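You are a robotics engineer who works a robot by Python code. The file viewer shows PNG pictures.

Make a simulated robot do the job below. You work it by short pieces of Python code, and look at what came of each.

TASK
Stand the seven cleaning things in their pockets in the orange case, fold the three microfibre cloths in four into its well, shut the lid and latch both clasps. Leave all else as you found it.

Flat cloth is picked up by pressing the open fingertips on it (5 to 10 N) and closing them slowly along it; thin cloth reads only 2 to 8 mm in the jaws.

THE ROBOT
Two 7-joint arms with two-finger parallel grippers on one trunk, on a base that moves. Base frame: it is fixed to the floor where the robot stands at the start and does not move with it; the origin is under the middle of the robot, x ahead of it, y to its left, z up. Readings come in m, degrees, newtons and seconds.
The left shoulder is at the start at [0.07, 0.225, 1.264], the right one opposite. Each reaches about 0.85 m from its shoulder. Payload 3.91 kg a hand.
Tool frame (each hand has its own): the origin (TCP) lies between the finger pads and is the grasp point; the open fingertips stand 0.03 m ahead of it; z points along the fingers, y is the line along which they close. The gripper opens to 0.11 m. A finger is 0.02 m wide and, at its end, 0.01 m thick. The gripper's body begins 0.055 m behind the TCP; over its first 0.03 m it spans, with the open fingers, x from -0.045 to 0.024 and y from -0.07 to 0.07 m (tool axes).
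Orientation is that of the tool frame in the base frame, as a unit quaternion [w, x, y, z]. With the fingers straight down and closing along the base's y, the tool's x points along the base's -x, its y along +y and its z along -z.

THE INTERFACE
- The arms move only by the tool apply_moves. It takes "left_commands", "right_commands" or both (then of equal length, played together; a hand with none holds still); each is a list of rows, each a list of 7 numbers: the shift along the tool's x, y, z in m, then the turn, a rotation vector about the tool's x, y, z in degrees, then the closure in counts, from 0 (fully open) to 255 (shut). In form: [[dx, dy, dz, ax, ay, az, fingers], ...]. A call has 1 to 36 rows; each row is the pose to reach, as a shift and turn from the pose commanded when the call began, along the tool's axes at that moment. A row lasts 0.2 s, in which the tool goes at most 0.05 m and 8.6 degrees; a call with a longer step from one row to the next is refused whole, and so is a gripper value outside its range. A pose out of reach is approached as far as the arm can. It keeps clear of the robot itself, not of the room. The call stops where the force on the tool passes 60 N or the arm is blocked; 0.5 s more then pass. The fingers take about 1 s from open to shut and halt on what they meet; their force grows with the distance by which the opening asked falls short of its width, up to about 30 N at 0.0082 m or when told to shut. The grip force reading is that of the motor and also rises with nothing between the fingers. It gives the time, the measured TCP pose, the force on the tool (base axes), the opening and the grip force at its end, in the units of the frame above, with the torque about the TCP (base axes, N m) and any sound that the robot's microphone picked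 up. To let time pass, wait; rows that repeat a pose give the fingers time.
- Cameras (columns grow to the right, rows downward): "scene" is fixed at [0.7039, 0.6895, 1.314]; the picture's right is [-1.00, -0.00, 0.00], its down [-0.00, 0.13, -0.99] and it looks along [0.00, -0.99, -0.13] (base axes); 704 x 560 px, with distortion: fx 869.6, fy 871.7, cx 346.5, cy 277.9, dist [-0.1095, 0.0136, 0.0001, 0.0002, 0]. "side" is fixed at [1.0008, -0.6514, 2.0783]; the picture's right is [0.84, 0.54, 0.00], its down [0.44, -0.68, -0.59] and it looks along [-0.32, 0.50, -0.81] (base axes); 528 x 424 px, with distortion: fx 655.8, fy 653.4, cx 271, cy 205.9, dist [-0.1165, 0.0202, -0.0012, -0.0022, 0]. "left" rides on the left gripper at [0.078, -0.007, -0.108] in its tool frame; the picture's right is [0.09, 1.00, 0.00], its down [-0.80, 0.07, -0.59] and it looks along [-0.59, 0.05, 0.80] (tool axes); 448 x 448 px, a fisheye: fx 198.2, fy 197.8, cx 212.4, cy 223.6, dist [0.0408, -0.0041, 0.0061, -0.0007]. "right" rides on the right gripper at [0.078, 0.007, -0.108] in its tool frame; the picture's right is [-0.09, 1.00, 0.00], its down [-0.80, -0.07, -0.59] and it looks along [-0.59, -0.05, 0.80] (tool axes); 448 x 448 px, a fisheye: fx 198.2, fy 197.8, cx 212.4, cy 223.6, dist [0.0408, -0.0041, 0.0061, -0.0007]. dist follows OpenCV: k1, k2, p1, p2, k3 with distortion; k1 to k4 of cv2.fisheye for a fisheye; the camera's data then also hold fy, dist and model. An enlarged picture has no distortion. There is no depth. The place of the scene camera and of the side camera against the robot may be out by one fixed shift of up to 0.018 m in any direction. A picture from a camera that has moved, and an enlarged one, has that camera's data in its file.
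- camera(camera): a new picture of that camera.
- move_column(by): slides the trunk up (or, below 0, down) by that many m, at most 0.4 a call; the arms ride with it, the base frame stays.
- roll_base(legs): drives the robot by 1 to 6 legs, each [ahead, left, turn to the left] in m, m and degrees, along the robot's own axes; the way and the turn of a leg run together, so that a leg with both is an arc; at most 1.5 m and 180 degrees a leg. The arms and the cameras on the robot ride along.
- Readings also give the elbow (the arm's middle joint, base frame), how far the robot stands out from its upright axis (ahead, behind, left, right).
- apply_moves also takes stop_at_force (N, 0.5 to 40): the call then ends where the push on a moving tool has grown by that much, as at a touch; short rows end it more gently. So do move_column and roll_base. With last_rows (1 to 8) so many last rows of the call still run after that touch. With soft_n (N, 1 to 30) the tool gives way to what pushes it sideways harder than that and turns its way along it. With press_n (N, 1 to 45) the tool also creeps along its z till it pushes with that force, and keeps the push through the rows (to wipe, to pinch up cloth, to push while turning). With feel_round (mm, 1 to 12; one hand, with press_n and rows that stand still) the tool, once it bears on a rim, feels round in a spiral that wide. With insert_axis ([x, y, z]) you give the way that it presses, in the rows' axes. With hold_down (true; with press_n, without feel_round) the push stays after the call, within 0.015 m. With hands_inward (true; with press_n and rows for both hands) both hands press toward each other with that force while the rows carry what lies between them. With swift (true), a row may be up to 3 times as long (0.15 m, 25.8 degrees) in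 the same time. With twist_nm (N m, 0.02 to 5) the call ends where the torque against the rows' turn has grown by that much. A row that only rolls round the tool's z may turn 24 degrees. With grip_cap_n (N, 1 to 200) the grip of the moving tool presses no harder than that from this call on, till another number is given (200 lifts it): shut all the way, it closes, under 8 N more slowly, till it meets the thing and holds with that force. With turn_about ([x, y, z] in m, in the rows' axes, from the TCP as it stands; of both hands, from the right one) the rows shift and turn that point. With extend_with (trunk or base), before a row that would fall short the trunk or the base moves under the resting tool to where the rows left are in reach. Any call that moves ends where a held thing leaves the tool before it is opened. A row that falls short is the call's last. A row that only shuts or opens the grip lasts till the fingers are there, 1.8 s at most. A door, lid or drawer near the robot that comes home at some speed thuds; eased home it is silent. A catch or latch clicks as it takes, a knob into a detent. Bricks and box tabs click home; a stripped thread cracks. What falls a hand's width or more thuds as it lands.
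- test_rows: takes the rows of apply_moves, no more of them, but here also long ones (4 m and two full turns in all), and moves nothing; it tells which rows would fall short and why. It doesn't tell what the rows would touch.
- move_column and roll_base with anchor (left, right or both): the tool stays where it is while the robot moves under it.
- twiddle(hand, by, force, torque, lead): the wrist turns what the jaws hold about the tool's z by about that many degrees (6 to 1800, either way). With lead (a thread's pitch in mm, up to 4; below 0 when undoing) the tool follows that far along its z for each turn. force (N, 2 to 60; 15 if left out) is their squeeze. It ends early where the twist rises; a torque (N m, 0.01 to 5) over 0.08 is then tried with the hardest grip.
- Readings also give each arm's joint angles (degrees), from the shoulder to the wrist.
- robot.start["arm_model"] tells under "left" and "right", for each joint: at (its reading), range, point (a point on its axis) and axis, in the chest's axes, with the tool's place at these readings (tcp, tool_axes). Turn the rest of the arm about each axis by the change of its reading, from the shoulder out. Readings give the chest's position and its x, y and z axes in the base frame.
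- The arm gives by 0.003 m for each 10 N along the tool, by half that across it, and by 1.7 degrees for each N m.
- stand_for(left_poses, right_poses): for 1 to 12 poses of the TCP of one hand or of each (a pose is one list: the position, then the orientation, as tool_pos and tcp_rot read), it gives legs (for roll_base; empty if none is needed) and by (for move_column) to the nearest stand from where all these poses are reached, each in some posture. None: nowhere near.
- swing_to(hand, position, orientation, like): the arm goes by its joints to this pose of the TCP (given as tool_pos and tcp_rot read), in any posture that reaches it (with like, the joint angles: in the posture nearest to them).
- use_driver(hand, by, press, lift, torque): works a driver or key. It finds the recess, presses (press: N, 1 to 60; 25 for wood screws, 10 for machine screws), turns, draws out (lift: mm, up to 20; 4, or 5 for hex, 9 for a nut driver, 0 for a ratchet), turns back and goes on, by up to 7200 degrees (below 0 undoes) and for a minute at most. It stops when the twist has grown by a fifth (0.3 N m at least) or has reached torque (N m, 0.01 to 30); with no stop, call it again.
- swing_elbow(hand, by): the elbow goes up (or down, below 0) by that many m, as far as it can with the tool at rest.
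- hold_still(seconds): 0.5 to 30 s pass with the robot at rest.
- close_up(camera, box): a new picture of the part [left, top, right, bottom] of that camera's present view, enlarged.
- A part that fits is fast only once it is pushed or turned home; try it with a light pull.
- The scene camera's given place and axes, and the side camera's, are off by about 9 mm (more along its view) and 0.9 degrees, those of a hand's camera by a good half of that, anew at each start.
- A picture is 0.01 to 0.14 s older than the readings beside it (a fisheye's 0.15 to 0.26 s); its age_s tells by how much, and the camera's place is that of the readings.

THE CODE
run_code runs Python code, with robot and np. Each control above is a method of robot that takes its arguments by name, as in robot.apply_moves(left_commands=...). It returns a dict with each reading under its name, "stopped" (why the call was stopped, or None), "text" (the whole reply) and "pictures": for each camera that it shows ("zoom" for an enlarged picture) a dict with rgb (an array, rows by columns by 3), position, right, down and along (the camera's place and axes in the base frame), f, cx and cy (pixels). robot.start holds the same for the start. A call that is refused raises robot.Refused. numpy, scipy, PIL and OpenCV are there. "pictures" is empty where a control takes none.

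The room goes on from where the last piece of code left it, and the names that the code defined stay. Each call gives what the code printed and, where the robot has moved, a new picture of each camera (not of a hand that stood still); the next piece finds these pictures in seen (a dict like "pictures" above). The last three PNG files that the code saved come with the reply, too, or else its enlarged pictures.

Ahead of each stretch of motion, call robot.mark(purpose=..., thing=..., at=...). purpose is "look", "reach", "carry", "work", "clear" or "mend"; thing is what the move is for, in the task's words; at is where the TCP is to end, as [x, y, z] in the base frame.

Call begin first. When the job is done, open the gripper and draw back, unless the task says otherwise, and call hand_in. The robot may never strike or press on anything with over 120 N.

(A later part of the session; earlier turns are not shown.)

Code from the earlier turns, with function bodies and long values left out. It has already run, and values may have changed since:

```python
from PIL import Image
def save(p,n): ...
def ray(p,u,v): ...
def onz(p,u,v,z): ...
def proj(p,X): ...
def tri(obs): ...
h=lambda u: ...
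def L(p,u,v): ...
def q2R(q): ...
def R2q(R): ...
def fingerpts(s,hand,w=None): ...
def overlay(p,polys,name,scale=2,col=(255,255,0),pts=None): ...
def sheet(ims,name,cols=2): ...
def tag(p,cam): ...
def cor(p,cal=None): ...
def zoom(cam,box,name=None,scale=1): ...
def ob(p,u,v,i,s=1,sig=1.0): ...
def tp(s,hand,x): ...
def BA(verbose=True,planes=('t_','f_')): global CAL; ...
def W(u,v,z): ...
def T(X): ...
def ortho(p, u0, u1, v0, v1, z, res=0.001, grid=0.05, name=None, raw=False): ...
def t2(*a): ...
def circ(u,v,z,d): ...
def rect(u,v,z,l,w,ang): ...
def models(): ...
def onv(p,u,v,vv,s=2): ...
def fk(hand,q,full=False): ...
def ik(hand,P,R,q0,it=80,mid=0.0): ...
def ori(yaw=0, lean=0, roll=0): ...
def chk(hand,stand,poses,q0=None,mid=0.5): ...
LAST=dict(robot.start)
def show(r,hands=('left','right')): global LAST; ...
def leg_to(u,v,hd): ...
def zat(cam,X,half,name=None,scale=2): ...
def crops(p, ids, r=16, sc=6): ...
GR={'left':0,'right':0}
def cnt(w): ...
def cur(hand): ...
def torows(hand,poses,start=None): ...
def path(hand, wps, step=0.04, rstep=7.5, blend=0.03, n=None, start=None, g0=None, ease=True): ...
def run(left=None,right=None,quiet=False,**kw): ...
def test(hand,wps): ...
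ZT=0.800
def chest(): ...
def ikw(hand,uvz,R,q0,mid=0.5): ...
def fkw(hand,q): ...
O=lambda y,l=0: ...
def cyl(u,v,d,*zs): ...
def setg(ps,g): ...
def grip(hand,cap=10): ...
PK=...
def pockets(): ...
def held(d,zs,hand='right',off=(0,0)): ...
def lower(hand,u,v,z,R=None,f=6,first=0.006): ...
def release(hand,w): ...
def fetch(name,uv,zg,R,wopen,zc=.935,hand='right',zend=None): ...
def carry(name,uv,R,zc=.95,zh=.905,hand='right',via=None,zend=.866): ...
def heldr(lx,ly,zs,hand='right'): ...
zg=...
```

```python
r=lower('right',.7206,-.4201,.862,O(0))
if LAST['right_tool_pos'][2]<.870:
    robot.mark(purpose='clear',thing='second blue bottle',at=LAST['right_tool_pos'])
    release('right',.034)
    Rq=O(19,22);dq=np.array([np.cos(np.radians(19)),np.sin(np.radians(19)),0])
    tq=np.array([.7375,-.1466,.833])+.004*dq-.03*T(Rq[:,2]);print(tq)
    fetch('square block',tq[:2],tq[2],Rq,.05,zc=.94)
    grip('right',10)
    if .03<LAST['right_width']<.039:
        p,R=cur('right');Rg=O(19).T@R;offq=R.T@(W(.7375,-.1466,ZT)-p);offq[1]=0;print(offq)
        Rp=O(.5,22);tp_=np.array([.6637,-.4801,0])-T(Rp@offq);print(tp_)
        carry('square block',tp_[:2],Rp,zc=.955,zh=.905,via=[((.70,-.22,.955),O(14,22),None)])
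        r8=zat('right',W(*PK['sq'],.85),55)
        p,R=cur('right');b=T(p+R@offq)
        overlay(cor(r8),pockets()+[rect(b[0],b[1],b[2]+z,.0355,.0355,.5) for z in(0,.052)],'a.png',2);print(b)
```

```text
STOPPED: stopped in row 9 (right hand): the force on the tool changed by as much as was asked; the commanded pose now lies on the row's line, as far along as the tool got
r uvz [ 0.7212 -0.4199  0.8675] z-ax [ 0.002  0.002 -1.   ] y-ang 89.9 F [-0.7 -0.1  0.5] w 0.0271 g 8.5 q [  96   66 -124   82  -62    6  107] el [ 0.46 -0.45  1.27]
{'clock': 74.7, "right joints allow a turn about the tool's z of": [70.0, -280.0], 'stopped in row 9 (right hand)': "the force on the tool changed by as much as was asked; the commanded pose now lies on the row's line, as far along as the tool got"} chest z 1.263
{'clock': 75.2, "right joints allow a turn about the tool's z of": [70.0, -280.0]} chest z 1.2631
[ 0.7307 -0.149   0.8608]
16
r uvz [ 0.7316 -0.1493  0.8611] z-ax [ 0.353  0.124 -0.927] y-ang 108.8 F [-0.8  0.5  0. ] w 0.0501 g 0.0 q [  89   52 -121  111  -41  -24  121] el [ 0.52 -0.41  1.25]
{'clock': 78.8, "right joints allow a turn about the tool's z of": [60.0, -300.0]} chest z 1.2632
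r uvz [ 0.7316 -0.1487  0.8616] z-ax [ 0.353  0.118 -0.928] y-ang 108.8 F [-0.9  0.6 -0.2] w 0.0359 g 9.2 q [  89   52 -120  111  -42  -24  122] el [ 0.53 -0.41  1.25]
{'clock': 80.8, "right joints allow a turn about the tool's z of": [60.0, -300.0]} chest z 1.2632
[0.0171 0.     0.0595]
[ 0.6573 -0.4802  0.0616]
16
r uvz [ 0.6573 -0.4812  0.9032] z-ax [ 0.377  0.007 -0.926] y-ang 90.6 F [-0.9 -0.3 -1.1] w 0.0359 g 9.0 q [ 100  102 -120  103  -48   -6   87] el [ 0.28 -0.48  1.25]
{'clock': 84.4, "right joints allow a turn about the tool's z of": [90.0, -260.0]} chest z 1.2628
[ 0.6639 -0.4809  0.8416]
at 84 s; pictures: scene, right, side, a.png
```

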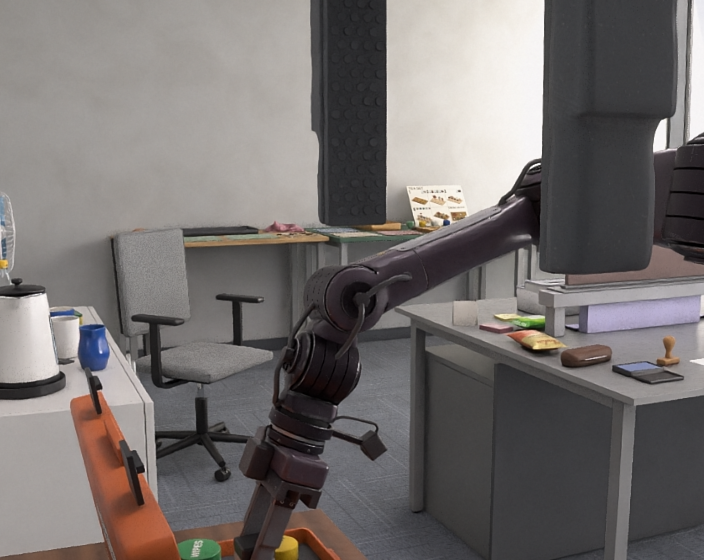

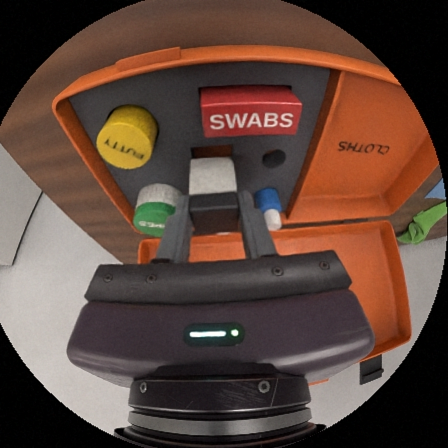

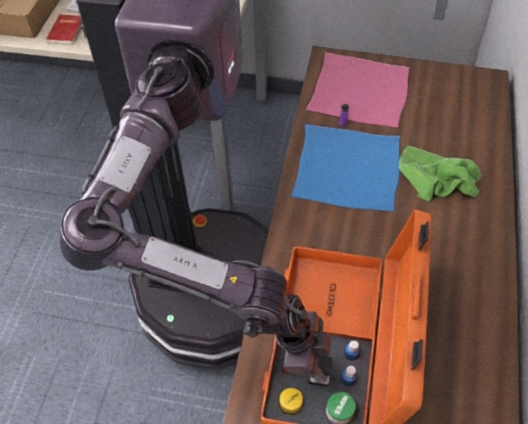

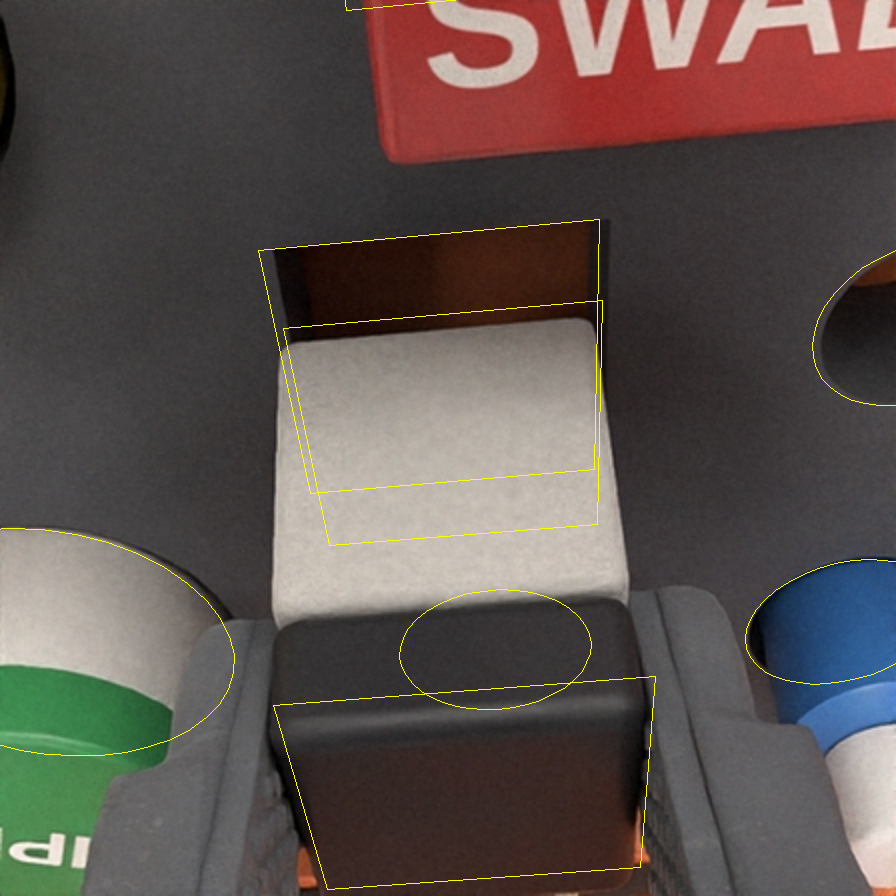

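```python
s8=zat('side',W(*PK['sq'],.85),45)
overlay(cor(s8),pockets()+[rect(b[0],b[1],b[2]+z,.0355,.0355,.5) for z in(0,.052)],'a.png',2)
```

```text
at 84 s; pictures: a.png
```

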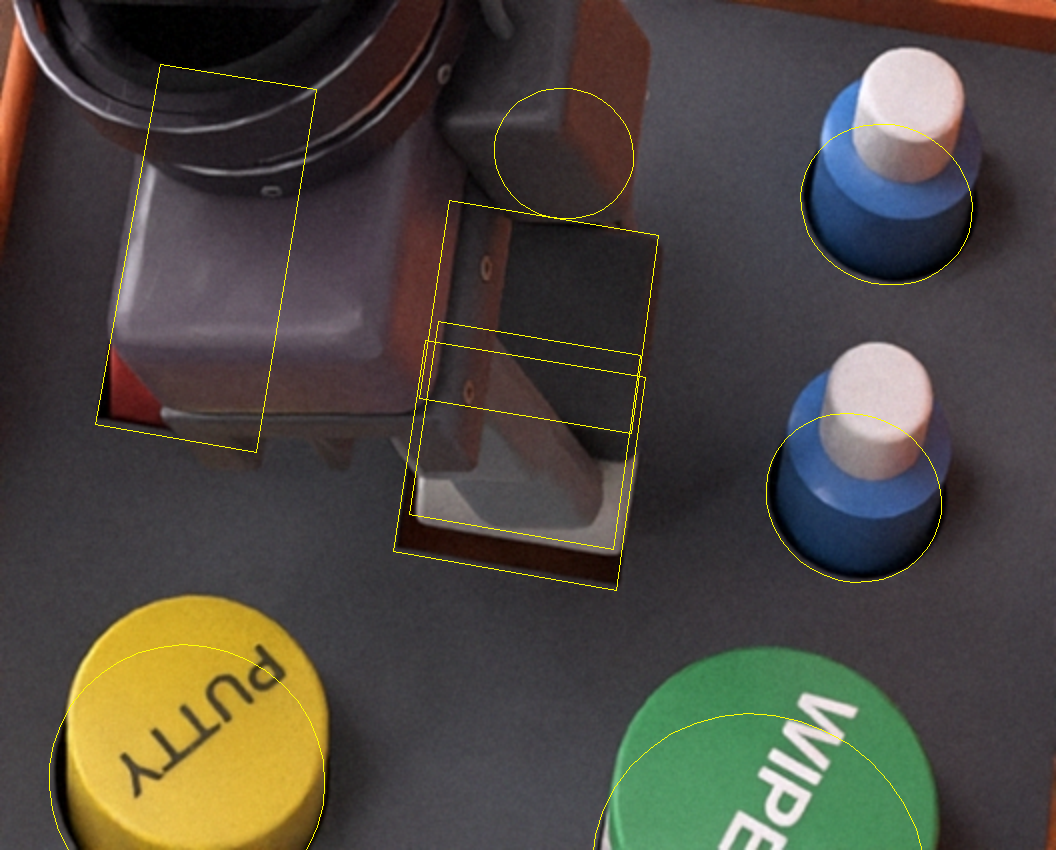

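```python
r=lower('right',.6557,-.4801,.863,Rp)
if LAST['right_tool_pos'][2]<.872:
    robot.mark(purpose='clear',thing='square block',at=LAST['right_tool_pos'])
    release('right',.043)
    fetch('purple brush',(.6218,.2425),.86,O(48),.042,zc=.945,zend=.92)
    r9=zat('right',W(.6218,.2425,.84),45)
    overlay(cor(r9),cyl(.6218,.2425,.021,ZT,.85)+cyl(.6218,.2425,.012,.868),'a.png',2)
```

```text
STOPPED: stopped in row 8 (right hand): the force on the tool changed by as much as was asked; the commanded pose now lies on the row's line, as far along as the tool got
r uvz [ 0.657  -0.4801  0.8693] z-ax [ 0.376  0.003 -0.927] y-ang 90.7 F [ 0.   0.1 -1.2] w 0.0359 g 9.1 q [  97   99 -125  100  -40   -6   88] el [ 0.3  -0.48  1.25]
{'clock': 86.7, "right joints allow a turn about the tool's z of": [80.0, -260.0], 'stopped in row 8 (right hand)': "the force on the tool changed by as much as was asked; the commanded pose now lies on the row's line, as far along as the tool got"} chest z 1.2627
{'clock': 87.5, "right joints allow a turn about the tool's z of": [80.0, -260.0]} chest z 1.2628
24
r uvz [0.626  0.2178 0.944 ] z-ax [ 0.011  0.004 -1.   ] y-ang 136.0 F [ 0.5  0.7 -0.5] w 0.0428 g 0.0 q [  96  -20 -107   75  -73   10  140] el [ 0.6  -0.06  1.29]
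{'clock': 93.0, 'right hand out of reach, approached as far as the arm can': "row 22 (row 22: the arm would meet the robot's body; short by 0.017 m and 1.0 degrees)", "right joints allow a turn about the tool's z of": [40.0, -10.0]} chest z 1.2626
at 93 s; pictures: scene, right, side, a.png
```

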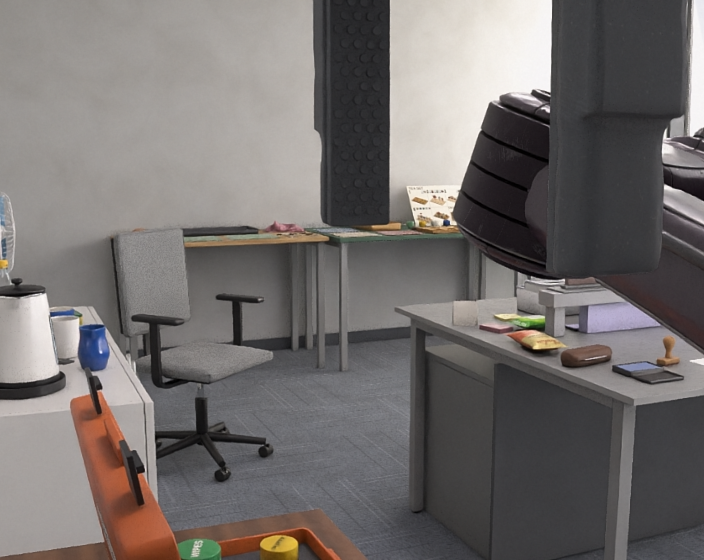

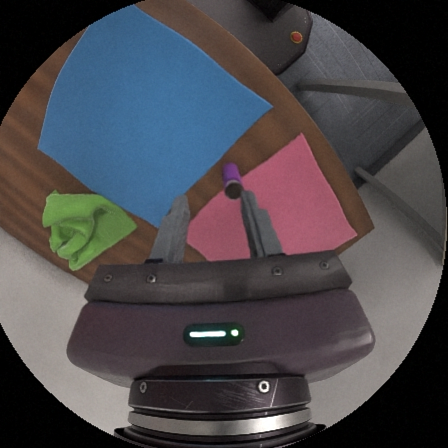

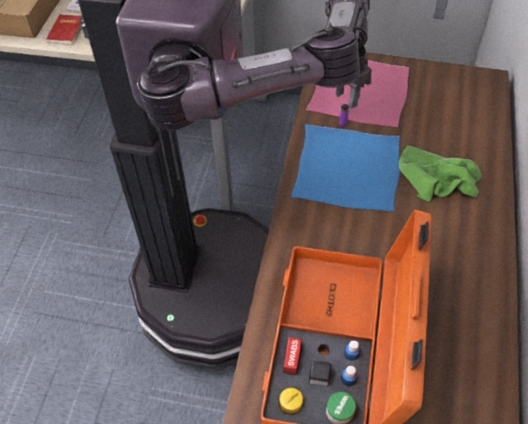

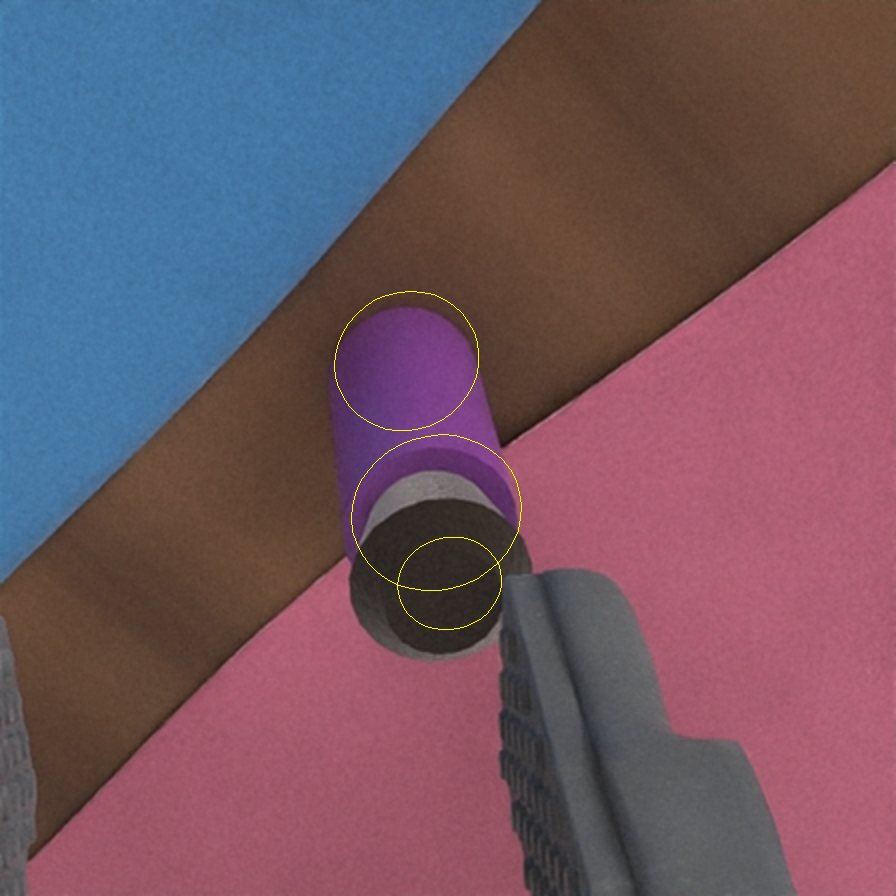

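```python
yb,lb=55,20
Rb=O(yb,lb);db=np.array([np.cos(np.radians(yb)),np.sin(np.radians(yb)),0])
BR=np.array([.6237,.2438,ZT])
tb=BR+[0,0,.0325]+.003*db-.03*T(Rb[:,2]);print(tb)
test('right',[(tb+[0,0,.055],Rb),(tb,Rb),(tb+[0,0,.07],Rb),((.64,0,.95),O(40,lb)),((.657,-.42,.95),O(0,lb)),((.657,-.42,.865),O(0,lb))])
```

```text
[0.6195 0.2379 0.8607]
every row is in reach
at 93 s; pictures: scene, side
```

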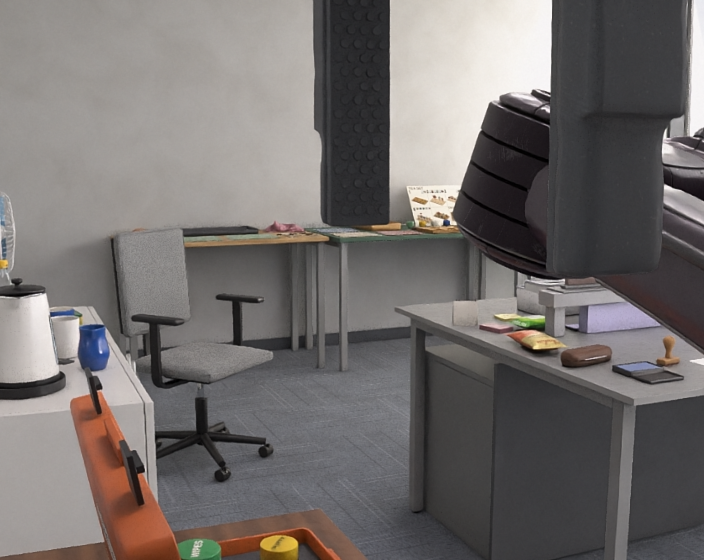

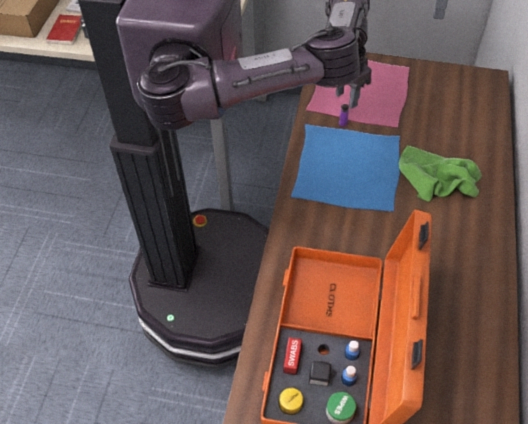

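```python
robot.mark(purpose='reach',thing='purple brush',at=W(*tb).tolist())
run(right=path('right',[(tb+[0,0,.05],Rb,None)],blend=.02,rstep=7))
if np.linalg.norm(T(cur('right')[0])-tb-[0,0,.05])<.004:
    run(right=path('right',[(tb,Rb,None)],step=.02,blend=.015))
    grip('right',10)
    if .017<LAST['right_width']<.025:
        p,R=cur('right');offb=R.T@(W(*BR)-p);offb[1]=0
        Rp=O(0,lb);tp_=np.array([.663,-.4212,0])-T(Rp@offb)
        carry('purple brush',tp_[:2],Rp,zc=.94,zh=.905)
        r8=zat('right',W(*PK['brush'],.85),50);s8=zat('side',W(*PK['brush'],.85),45)
        p,R=cur('right');b=T(p+R@offb);print(b)
        M=pockets()+cyl(b[0],b[1],.0215,b[2],b[2]+.05)
        sheet([overlay(cor(r8),M,None,2),overlay(cor(s8),M,None,2)],'a.png')
```

```text
r uvz [0.6199 0.2376 0.9111] z-ax [ 0.196  0.282 -0.939] y-ang 144.9 F [ 0.2 -0.4  0.4] w 0.0428 g 0.1 q [  92  -13 -111   90  -55  -13  137] el [ 0.61 -0.1   1.27]
{'clock': 94.2, "right joints allow a turn about the tool's z of": [60.0, -60.0]} chest z 1.2626
r uvz [0.6186 0.238  0.8605] z-ax [ 0.194  0.281 -0.94 ] y-ang 145.0 F [-0.2  0.1  0.6] w 0.0428 g 0.1 q [  85  -14 -115   85  -51  -17  132] el [ 0.61 -0.09  1.23]
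{'clock': 95.5, "right joints allow a turn about the tool's z of": [90.0, -50.0]} chest z 1.2622
r uvz [0.6187 0.238  0.8606] z-ax [ 0.196  0.28  -0.94 ] y-ang 145.1 F [ 0.2 -0.5  2.4] w 0.0214 g 8.8 q [  85  -14 -115   85  -51  -17  132] el [ 0.61 -0.09  1.23]
{'clock': 97.5, "right joints allow a turn about the tool's z of": [90.0, -50.0]} chest z 1.2623
23
r uvz [ 0.6578 -0.4216  0.9043] z-ax [ 0.343 -0.002 -0.939] y-ang 90.2 F [ 0.3 -0.1  0.3] w 0.0214 g 8.6 q [ 103   99 -123  111  -52  -13   97] el [ 0.3  -0.48  1.25]
{'clock': 103.0, "right joints allow a turn about the tool's z of": [70.0, -270.0]} chest z 1.2624
[ 0.6655 -0.4218  0.8437]
at 103 s; pictures: scene, right, side
```

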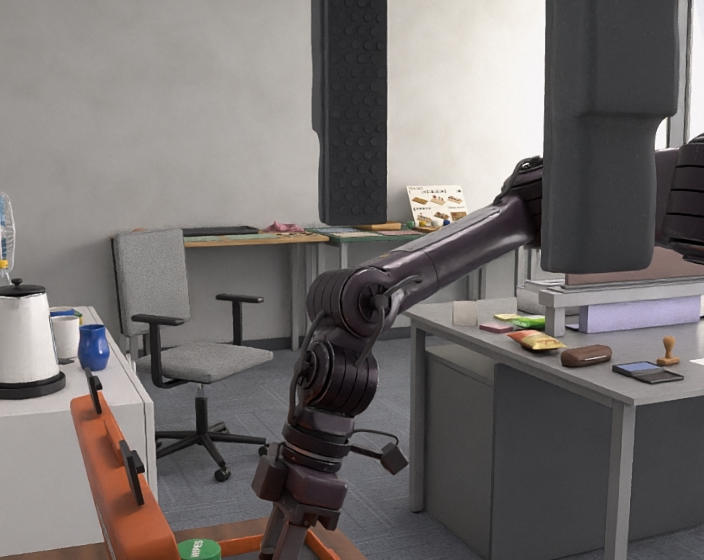

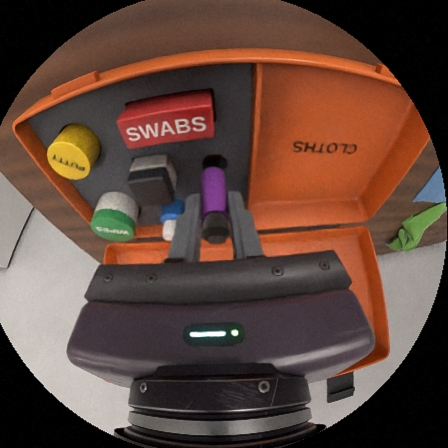

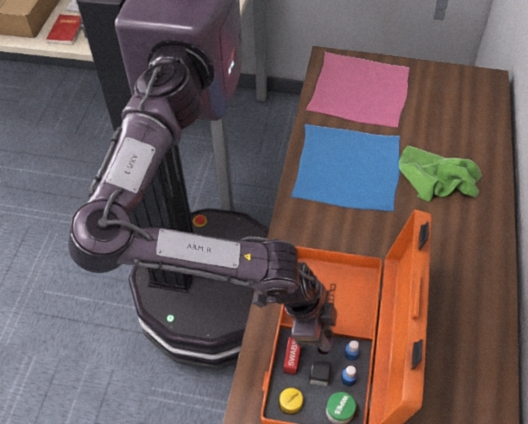

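View /workdir/runs/start0/a.png

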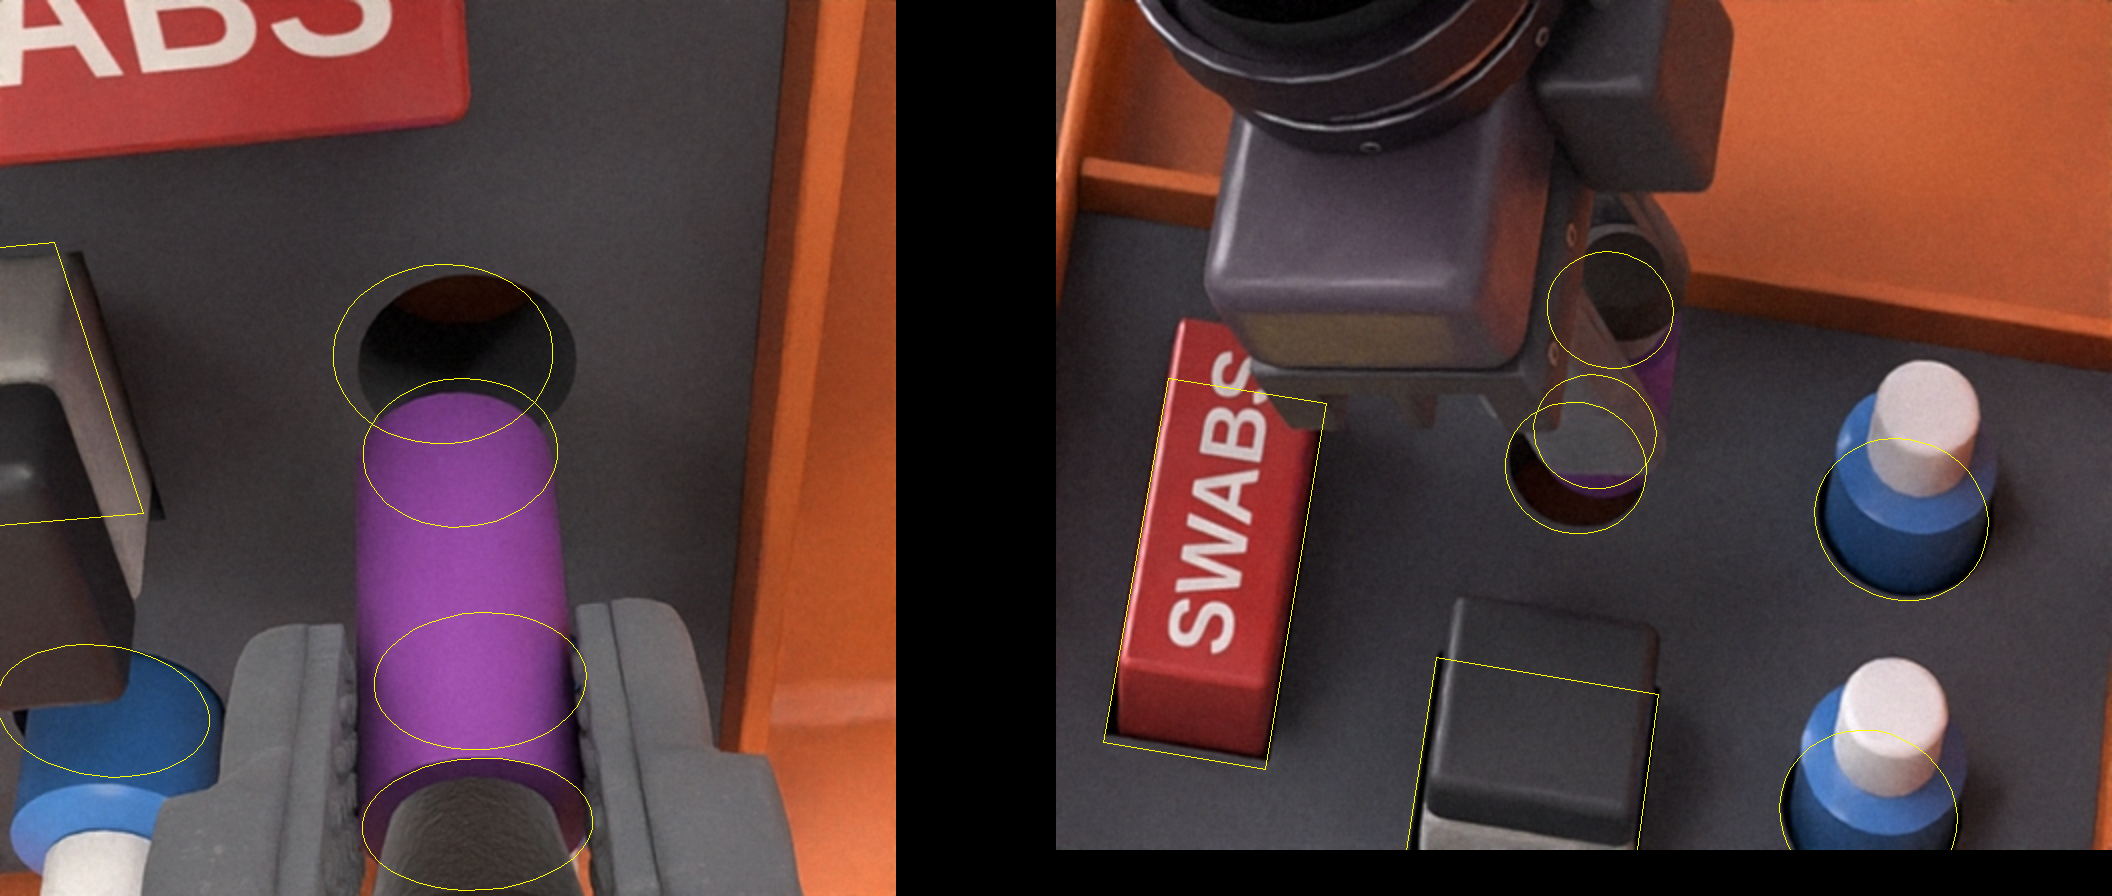

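```python
r=lower('right',.6546,-.4199,.863,Rp,first=.003)
if LAST['right_tool_pos'][2]<.872:
    robot.mark(purpose='clear',thing='purple brush',at=LAST['right_tool_pos'])
    release('right',.032)
# dry study of cloth postures
def study(hand,poses,q0):
    q=q0
    for n,uvz,R in poses:
        q,e=ikw(hand,uvz,R,q);print(hand[0],n,round(e,3),q.round(),fkw(hand,q)[2][3].round(2))
qr=[90,30,-115,105,-65,-8,100];ql=[90,30,-115,105,-65,-8,100]
for y in(45,90):
    study('right',[('far',(.76,0,.83),O(y)),('top',(.65,0,.95),O(y)),('near',(.53,0,.83),O(y))],qr)
for y in(0,-45,-90):
    study('left',[('far',(.76,.2,.83),O(y)),('top',(.65,.2,.95),O(y)),('near',(.53,.2,.83),O(y))],ql)
```

```text
STOPPED: stopped in row 9 (right hand): the force on the tool changed by as much as was asked; the commanded pose now lies on the row's line, as far along as the tool got
r uvz [ 0.6549 -0.4196  0.8682] z-ax [ 0.344  0.003 -0.939] y-ang 89.8 F [ 1.8 -0.3  1.5] w 0.0214 g 8.7 q [  99   96 -127  109  -43  -13   97] el [ 0.31 -0.48  1.25]
{'clock': 105.5, "right joints allow a turn about the tool's z of": [70.0, -270.0], 'stopped in row 9 (right hand)': "the force on the tool changed by as much as was asked; the commanded pose now lies on the row's line, as far along as the tool got"} chest z 1.2623
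{'clock': 106.5, "right joints allow a turn about the tool's z of": [70.0, -270.0]} chest z 1.2624
r far 0.0 [  78.   12. -104.   69.  -70.   -5.  103.] [ 0.62 -0.23  1.19]
r top 0.0 [ 101.   19. -112.  109.  -70.    4.  134.] [ 0.61 -0.27  1.31]
r near 0.0 [  74.   19. -111.  115.  -72.  -24.  140.] [ 0.6  -0.27  1.18]
r far 0.0 [  79.   11. -107.   69.  -69.   -4.   59.] [ 0.62 -0.22  1.2 ]
r top 0.0 [ 104.   19. -114.  110.  -67.    6.   90.] [ 0.61 -0.26  1.32]
r near 0.0 [  78.   18. -115.  116.  -69.  -23.   96.] [ 0.61 -0.26  1.19]
l far 0.0 [ 73.  31. -96.  78. -72. -11. 136.] [0.58 0.4  1.18]
l top 0.0 [  98.   43. -109.  118.  -75.   -1.  163.] [0.55 0.46 1.29]
l near 0.0 [ 60.  50. -98. 125. -75. -33. 162.] [0.5  0.48 1.16]
l far 0.0 [  77.   30. -103.   79.  -69.   -7.   94.] [0.59 0.4  1.2 ]
l top 0.0 [ 102.   42. -114.  118.  -72.    0.  119.] [0.55 0.45 1.3 ]
l near 0.0 [  67.   49. -105.  125.  -71.  -31.  118.] [0.52 0.48 1.17]
l far 0.0 [  78.   30. -105.   79.  -68.   -6.   49.] [0.59 0.4  1.2 ]
l top 0.0 [ 102.   42. -115.  118.  -71.    1.   74.] [0.55 0.45 1.31]
l near 0.0 [  68.   48. -107.  125.  -70.  -30.   73.] [0.52 0.48 1.18]
at 107 s; pictures: scene, right, side
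```

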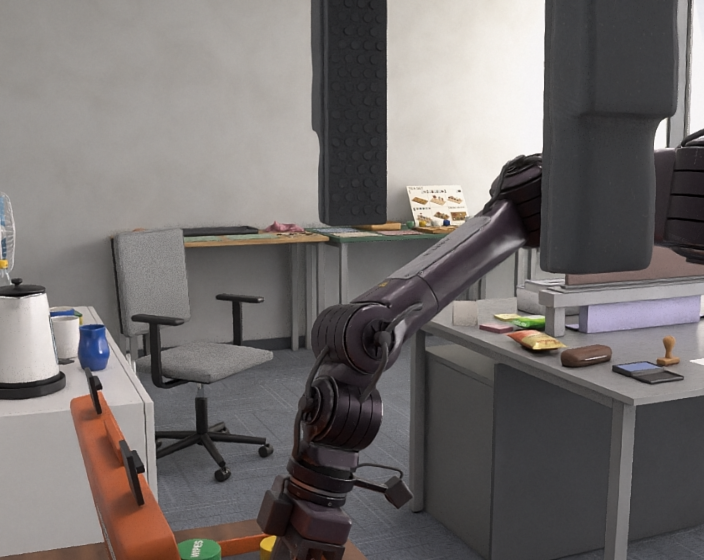

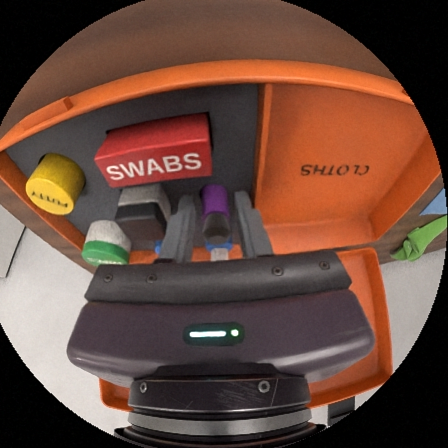

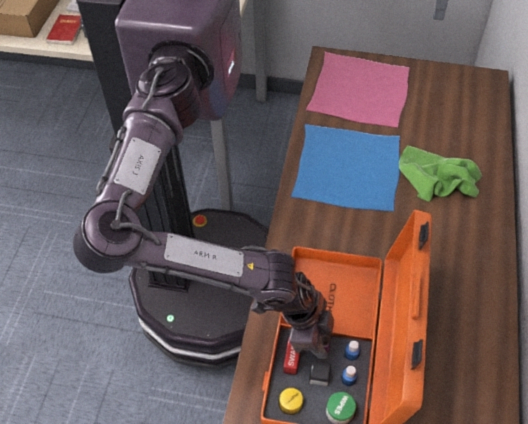

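```python
sb=zat('side',W(.65,.1,.8),75)
ortho(sb,.48,.84,-.08,.28,.801,.0004,.02,'a.png')
def Ro(y,roll=0,lean=0): return ori(y,lean,roll)
print(T(Ro(90,25)[:,2]),T(Ro(-90,25)[:,2]))
def test2(L,Rr):
    r=robot.test_rows(left_commands=torows('left',[(W(*a),b,0) for a,b in L]),right_commands=torows('right',[(W(*a),b,0) for a,b in Rr]));print(r['text'])
test2([((.75,.18,1.25),O(-10)),((.55,.21,.9),O(-90)),((.55,.21,.832),O(-90)),((.64,.21,.91),O(-90)),((.73,.21,.84),Ro(-90,25))],
      [((.655,-.42,.94),O(0,20)),((.55,-.01,.92),O(90)),((.55,-.01,.832),O(90)),((.64,-.01,.91),O(90)),((.73,-.01,.84),Ro(90,-25))])
```

```text
[ 0.4226 -0.     -0.9063] [-0.4226 -0.     -0.9063]
every row is in reach
at 107 s; pictures: scene, side, a.png
```

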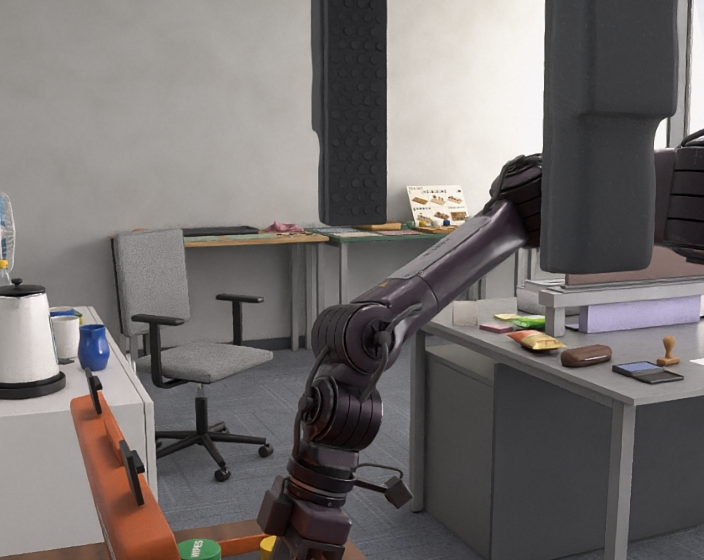

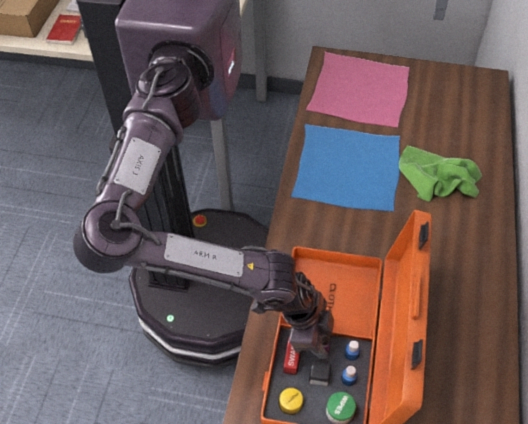

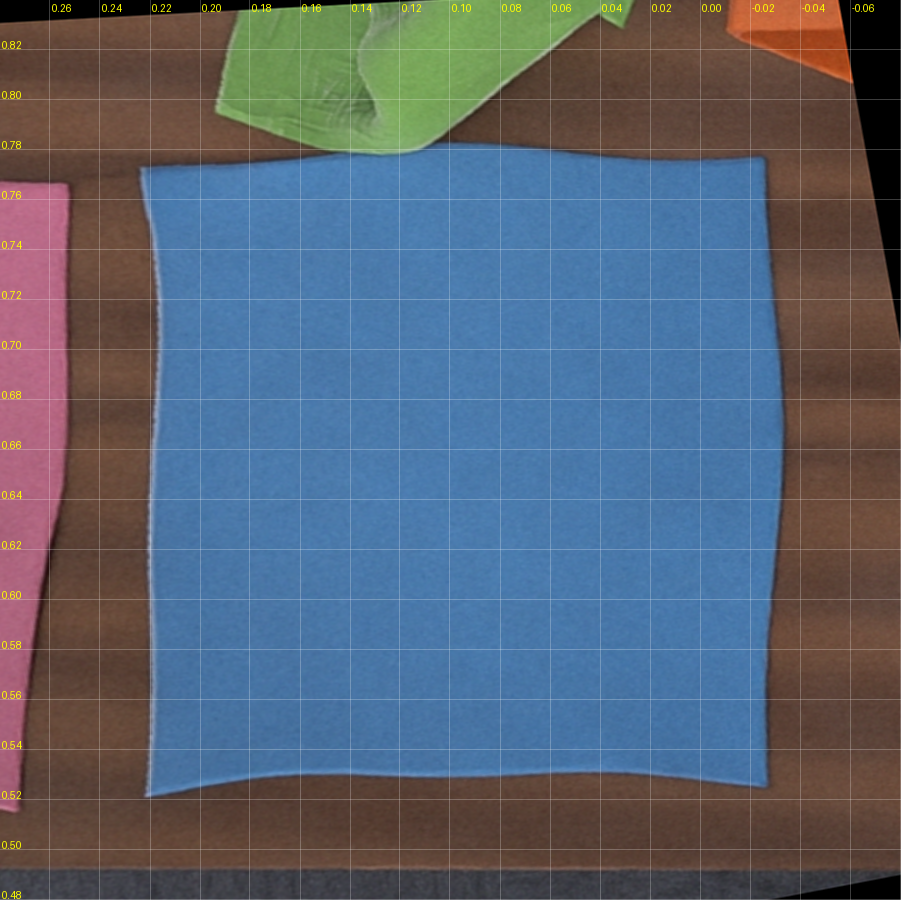

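```python
def both(Lw,Rw,**kw):
    a=path('left',Lw,**kw);b=path('right',Rw,**kw);n=max(len(a),len(b))
    return path('left',Lw,n=n,**kw),path('right',Rw,n=n,**kw)
t=T(cur('right')[0])
robot.mark(purpose='reach',thing='blue microfibre cloth',at=W(.553,-.010,.832).tolist())
g=cnt(.036)
Lp,Rp_=both([((.56,.207,.93),O(-88),g),((.550,.207,.836),O(-90),None,.55)],
            [((t[0],t[1],.94),None,None,.6),((.556,-.02,.91),O(88),g),((.553,-.010,.836),O(90),None,.55)],blend=.04)
print(len(Lp));run(Lp,Rp_)
def press(hands,n=6,f=7):
    r=robot.apply_moves(**{hd+'_commands':[[0,0,0,0,0,0,GR[hd]]]*n for hd in hands},press_n=f,grip_cap_n=200);show(r,hands);return r
r=press(['left','right'],5);print(r['text'][-400:])
```

```text
20
l uvz [0.5485 0.2072 0.8364] z-ax [-0.001 -0.003 -1.   ] y-ang 0.0 F [ 0.1  0.4 -1.5] w 0.0347 g 0.0 q [  86   44 -124  126  -60  -23   76] el [0.55 0.46 1.24]
r uvz [ 0.5533 -0.0106  0.8357] z-ax [-0.003 -0.002 -1.   ] y-ang 179.8 F [-0.2 -0.5  0. ] w 0.0352 g 0.0 q [  84   19 -119  116  -64  -18   95] el [ 0.61 -0.26  1.22]
{'clock': 111.6, "left joints allow a turn about the tool's z of": [250.0, -100.0], "right joints allow a turn about the tool's z of": [80.0, -280.0]} chest z 1.2626
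l uvz [0.549  0.2071 0.8316] z-ax [ 0.001 -0.002 -1.   ] y-ang 0.0 F [-1.8  1.7  9.7] w 0.0347 g 0.0 q [  85   44 -124  125  -59  -24   75] el [0.55 0.46 1.23]
r uvz [ 0.553  -0.0108  0.8314] z-ax [-0.002 -0.001 -1.   ] y-ang 179.8 F [-1.1  0.1  6.7] w 0.0352 g 0.0 q [  84   19 -119  115  -64  -19   94] el [ 0.61 -0.26  1.22]
{'clock': 112.8, "left joints allow a turn about the tool's z of": [250.0, -100.0], "right joints allow a turn about the tool's z of": [80.0, -280.0]} chest z 1.2629
 -0.013, 1.22]
left joints allow a turn about the tool's z of: [250.0, -100.0]
right joints allow a turn about the tool's z of: [80.0, -280.0]
trunk travel left (down, up): [-0.758, 0.182]
robot x, y, heading: [0.2189, 0.1364, 22.3]
stands out: [0.43, 0.26, 0.5, 0.37]
chest position: [0.2242, 0.1356, 1.2629]
chest axes: [[0.9259, 0.3777, -0.0024], [-0.3777, 0.9259, -0.0005], [0.0021, 0.0014, 1.0]]
at 113 s; pictures: scene, right, left, side
```

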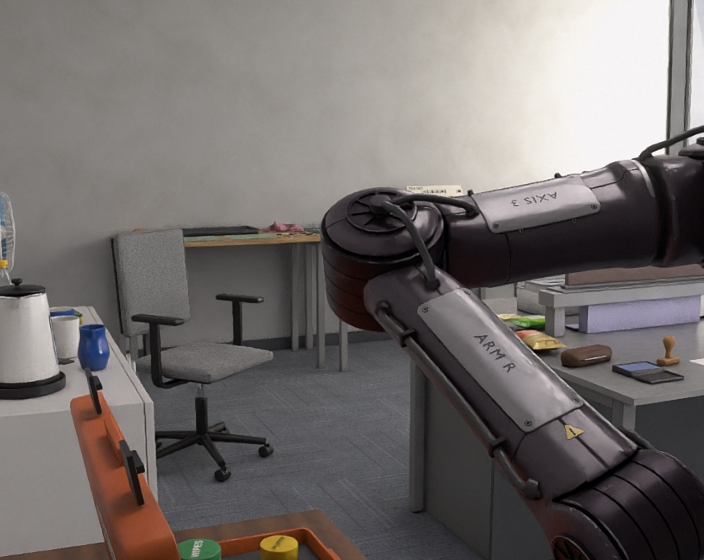

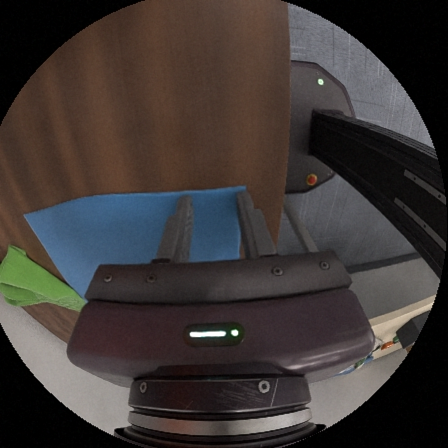

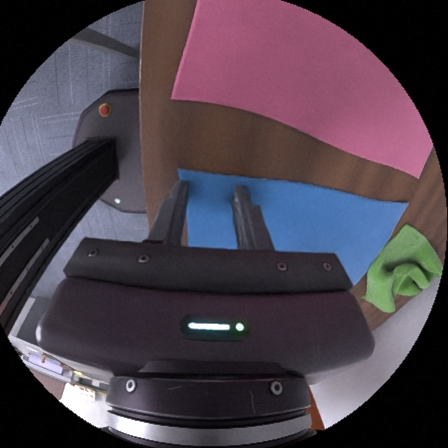

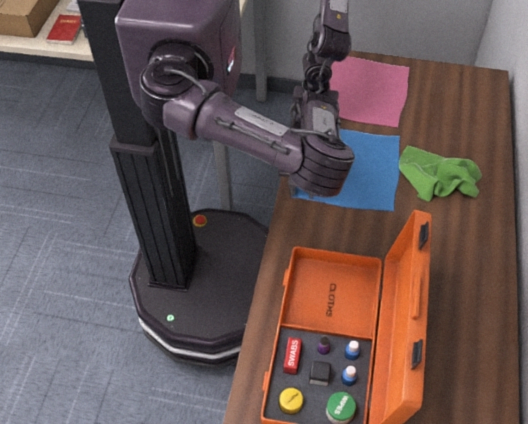

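```python
def pinch(hands,w0,f=7,dw=.005):
    ws=list(np.arange(w0-dw,.0095,-dw))
    rows=[[0,0,0,0,0,0,cnt(w_)] for w_ in ws]+[[0,0,0,0,0,0,255]]*2
    r=robot.apply_moves(**{hd+'_commands':rows for hd in hands},press_n=f,grip_cap_n=200)
    for hd in hands: GR[hd]=255
    show(r,hands);return r
def tipz(hand,half=45,scale=1):
    p,R=cur(hand);return Image.fromarray(zat(hand,p+.03*R[:,2],half)['rgb'])
robot.mark(purpose='work',thing='blue microfibre cloth',at=LAST['right_tool_pos'])
pinch(['left','right'],.036)
sheet([tipz('left'),tipz('right')],'a.png')
def pic(cam): return tag(robot.camera(camera=cam)['pictures'][cam],cam)
sheet([ortho(pic(c),.48,.84,-.08,.28,.801,.0008,.02) for c in('left','right','side')],'b.png',3)
```

```text
l uvz [0.5494 0.2069 0.8317] z-ax [ 0.004 -0.002 -1.   ] y-ang -0.2 F [-1.7  1.2  4.1] w 0.0028 g 6.8 q [  85   44 -124  125  -60  -24   75] el [0.55 0.46 1.23]
r uvz [ 0.5531 -0.0103  0.8313] z-ax [ 0.001 -0.002 -1.   ] y-ang 179.9 F [-0.4 -1.3 10.6] w 0.003 g 4.2 q [  83   19 -119  115  -64  -19   94] el [ 0.61 -0.26  1.22]
{'clock': 120.4, "left joints allow a turn about the tool's z of": [250.0, -100.0], "right joints allow a turn about the tool's z of": [80.0, -280.0]} chest z 1.2627
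at 120 s; pictures: scene, right, left, side, a.png, b.png
```

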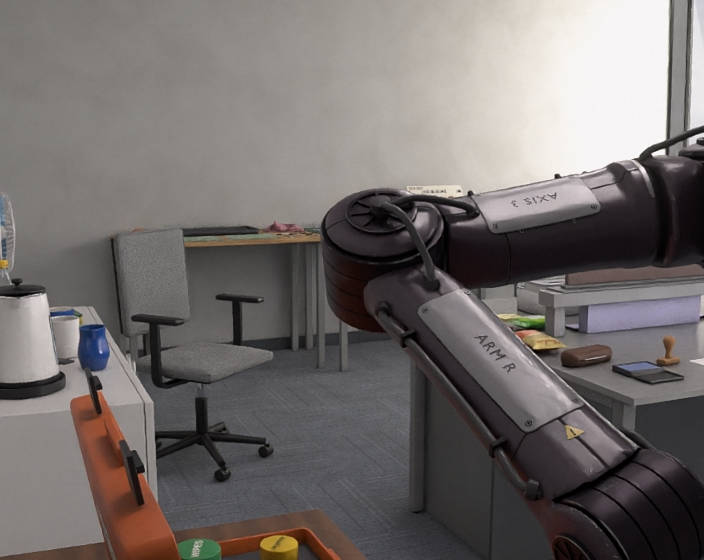

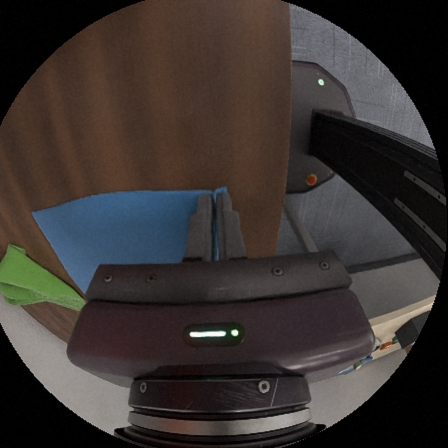

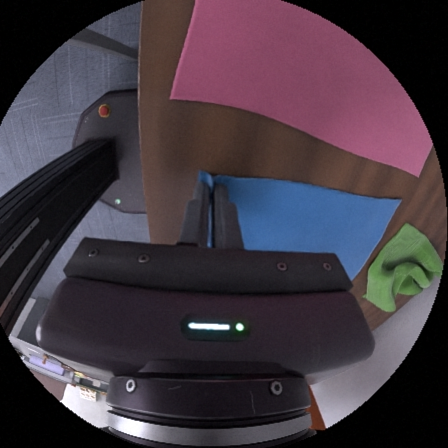

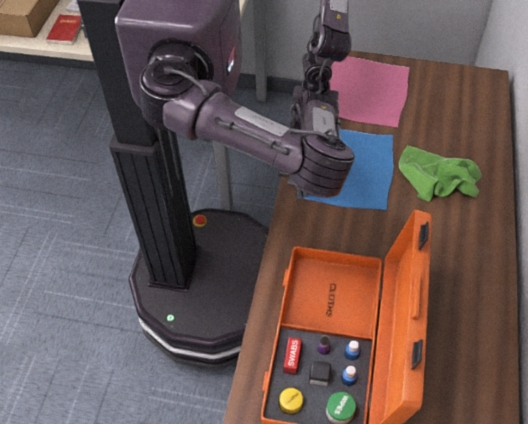

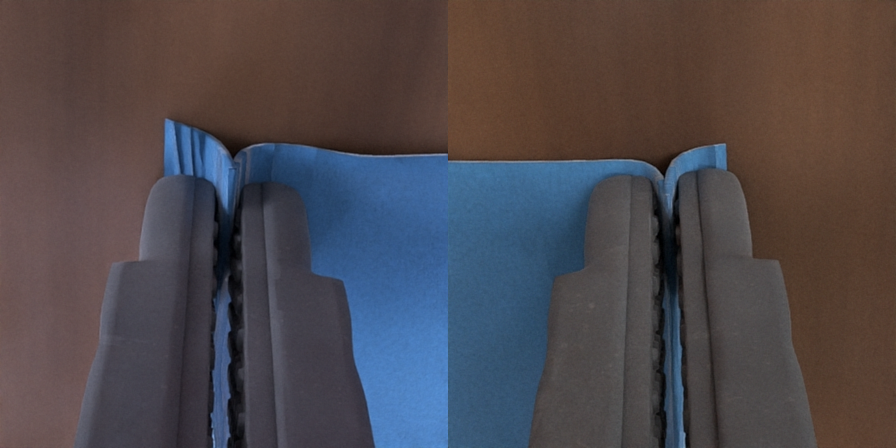

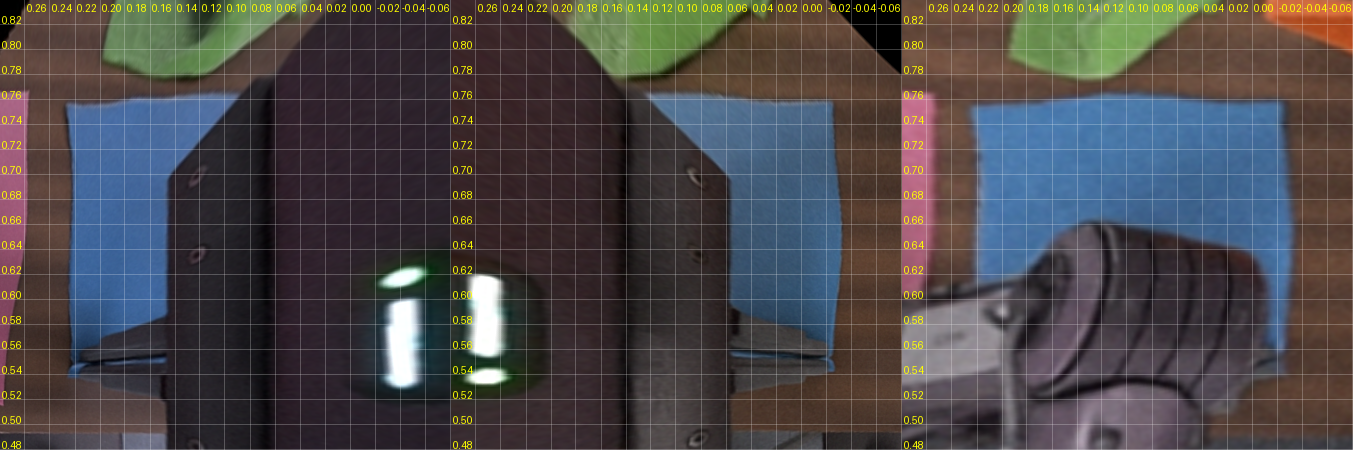

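```python
def tip(uvz,R): return np.array(uvz)-.03*T(R[:,2])
def tipnow(hand):
    p,R=cur(hand);return T(p+.03*R[:,2])
def arc(hand,end,yaw,roll,hgt=.074,zend=.812,lean0=0,lean1=0,yaw1=None):
    s=tipnow(hand);out=[]
    for f,hz,rf in((.06,.35,0),(.3,.85,.15),(.55,1,.45),(.85,.55,.85),(1,None,1)):
        R=Ro(yaw+((yaw1-yaw)*f if yaw1 is not None else 0),roll*rf,lean0+(lean1-lean0)*rf);uv=s[:2]+(np.array(end)-s[:2])*f
        out.append((tip([*uv,zend if hz is None else ZT+hgt*hz],R),R,None))
    return out
robot.mark(purpose='work',thing='blue microfibre cloth',at=W(.727,-.0105,.84).tolist())
Lp,Rp_=both(arc('left',(.711,.2085),-90,25),arc('right',(.714,-.0105),90,-25),step=.018,blend=.015);print(len(Lp))
run(Lp,Rp_)
sheet([tipz('left',90),tipz('right',90)],'a.png')
sheet([ortho(pic(c),.48,.84,-.08,.28,.801,.0008,.02) for c in('left','right','side')],'b.png',3)
```

```text
15
l uvz [0.7238 0.2087 0.8364] z-ax [-0.421 -0.003 -0.907] y-ang 0.5 F [-0.7 -3.3 -2.2] w 0.0028 g 6.6 q [  85   17 -122   64  -75   28   45] el [0.61 0.34 1.23]
r uvz [ 0.7267 -0.0106  0.8361] z-ax [-0.42   0.001 -0.907] y-ang -179.9 F [-0.2  0.4  0.4] w 0.003 g 4.6 q [  84    0 -122   53  -75   34   52] el [ 0.62 -0.17  1.22]
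{'clock': 124.5, "left joints allow a turn about the tool's z of": [230.0, -130.0], "right joints allow a turn about the tool's z of": [120.0, -240.0]} chest z 1.2618
at 125 s; pictures: scene, right, left, side, a.png, b.png
```

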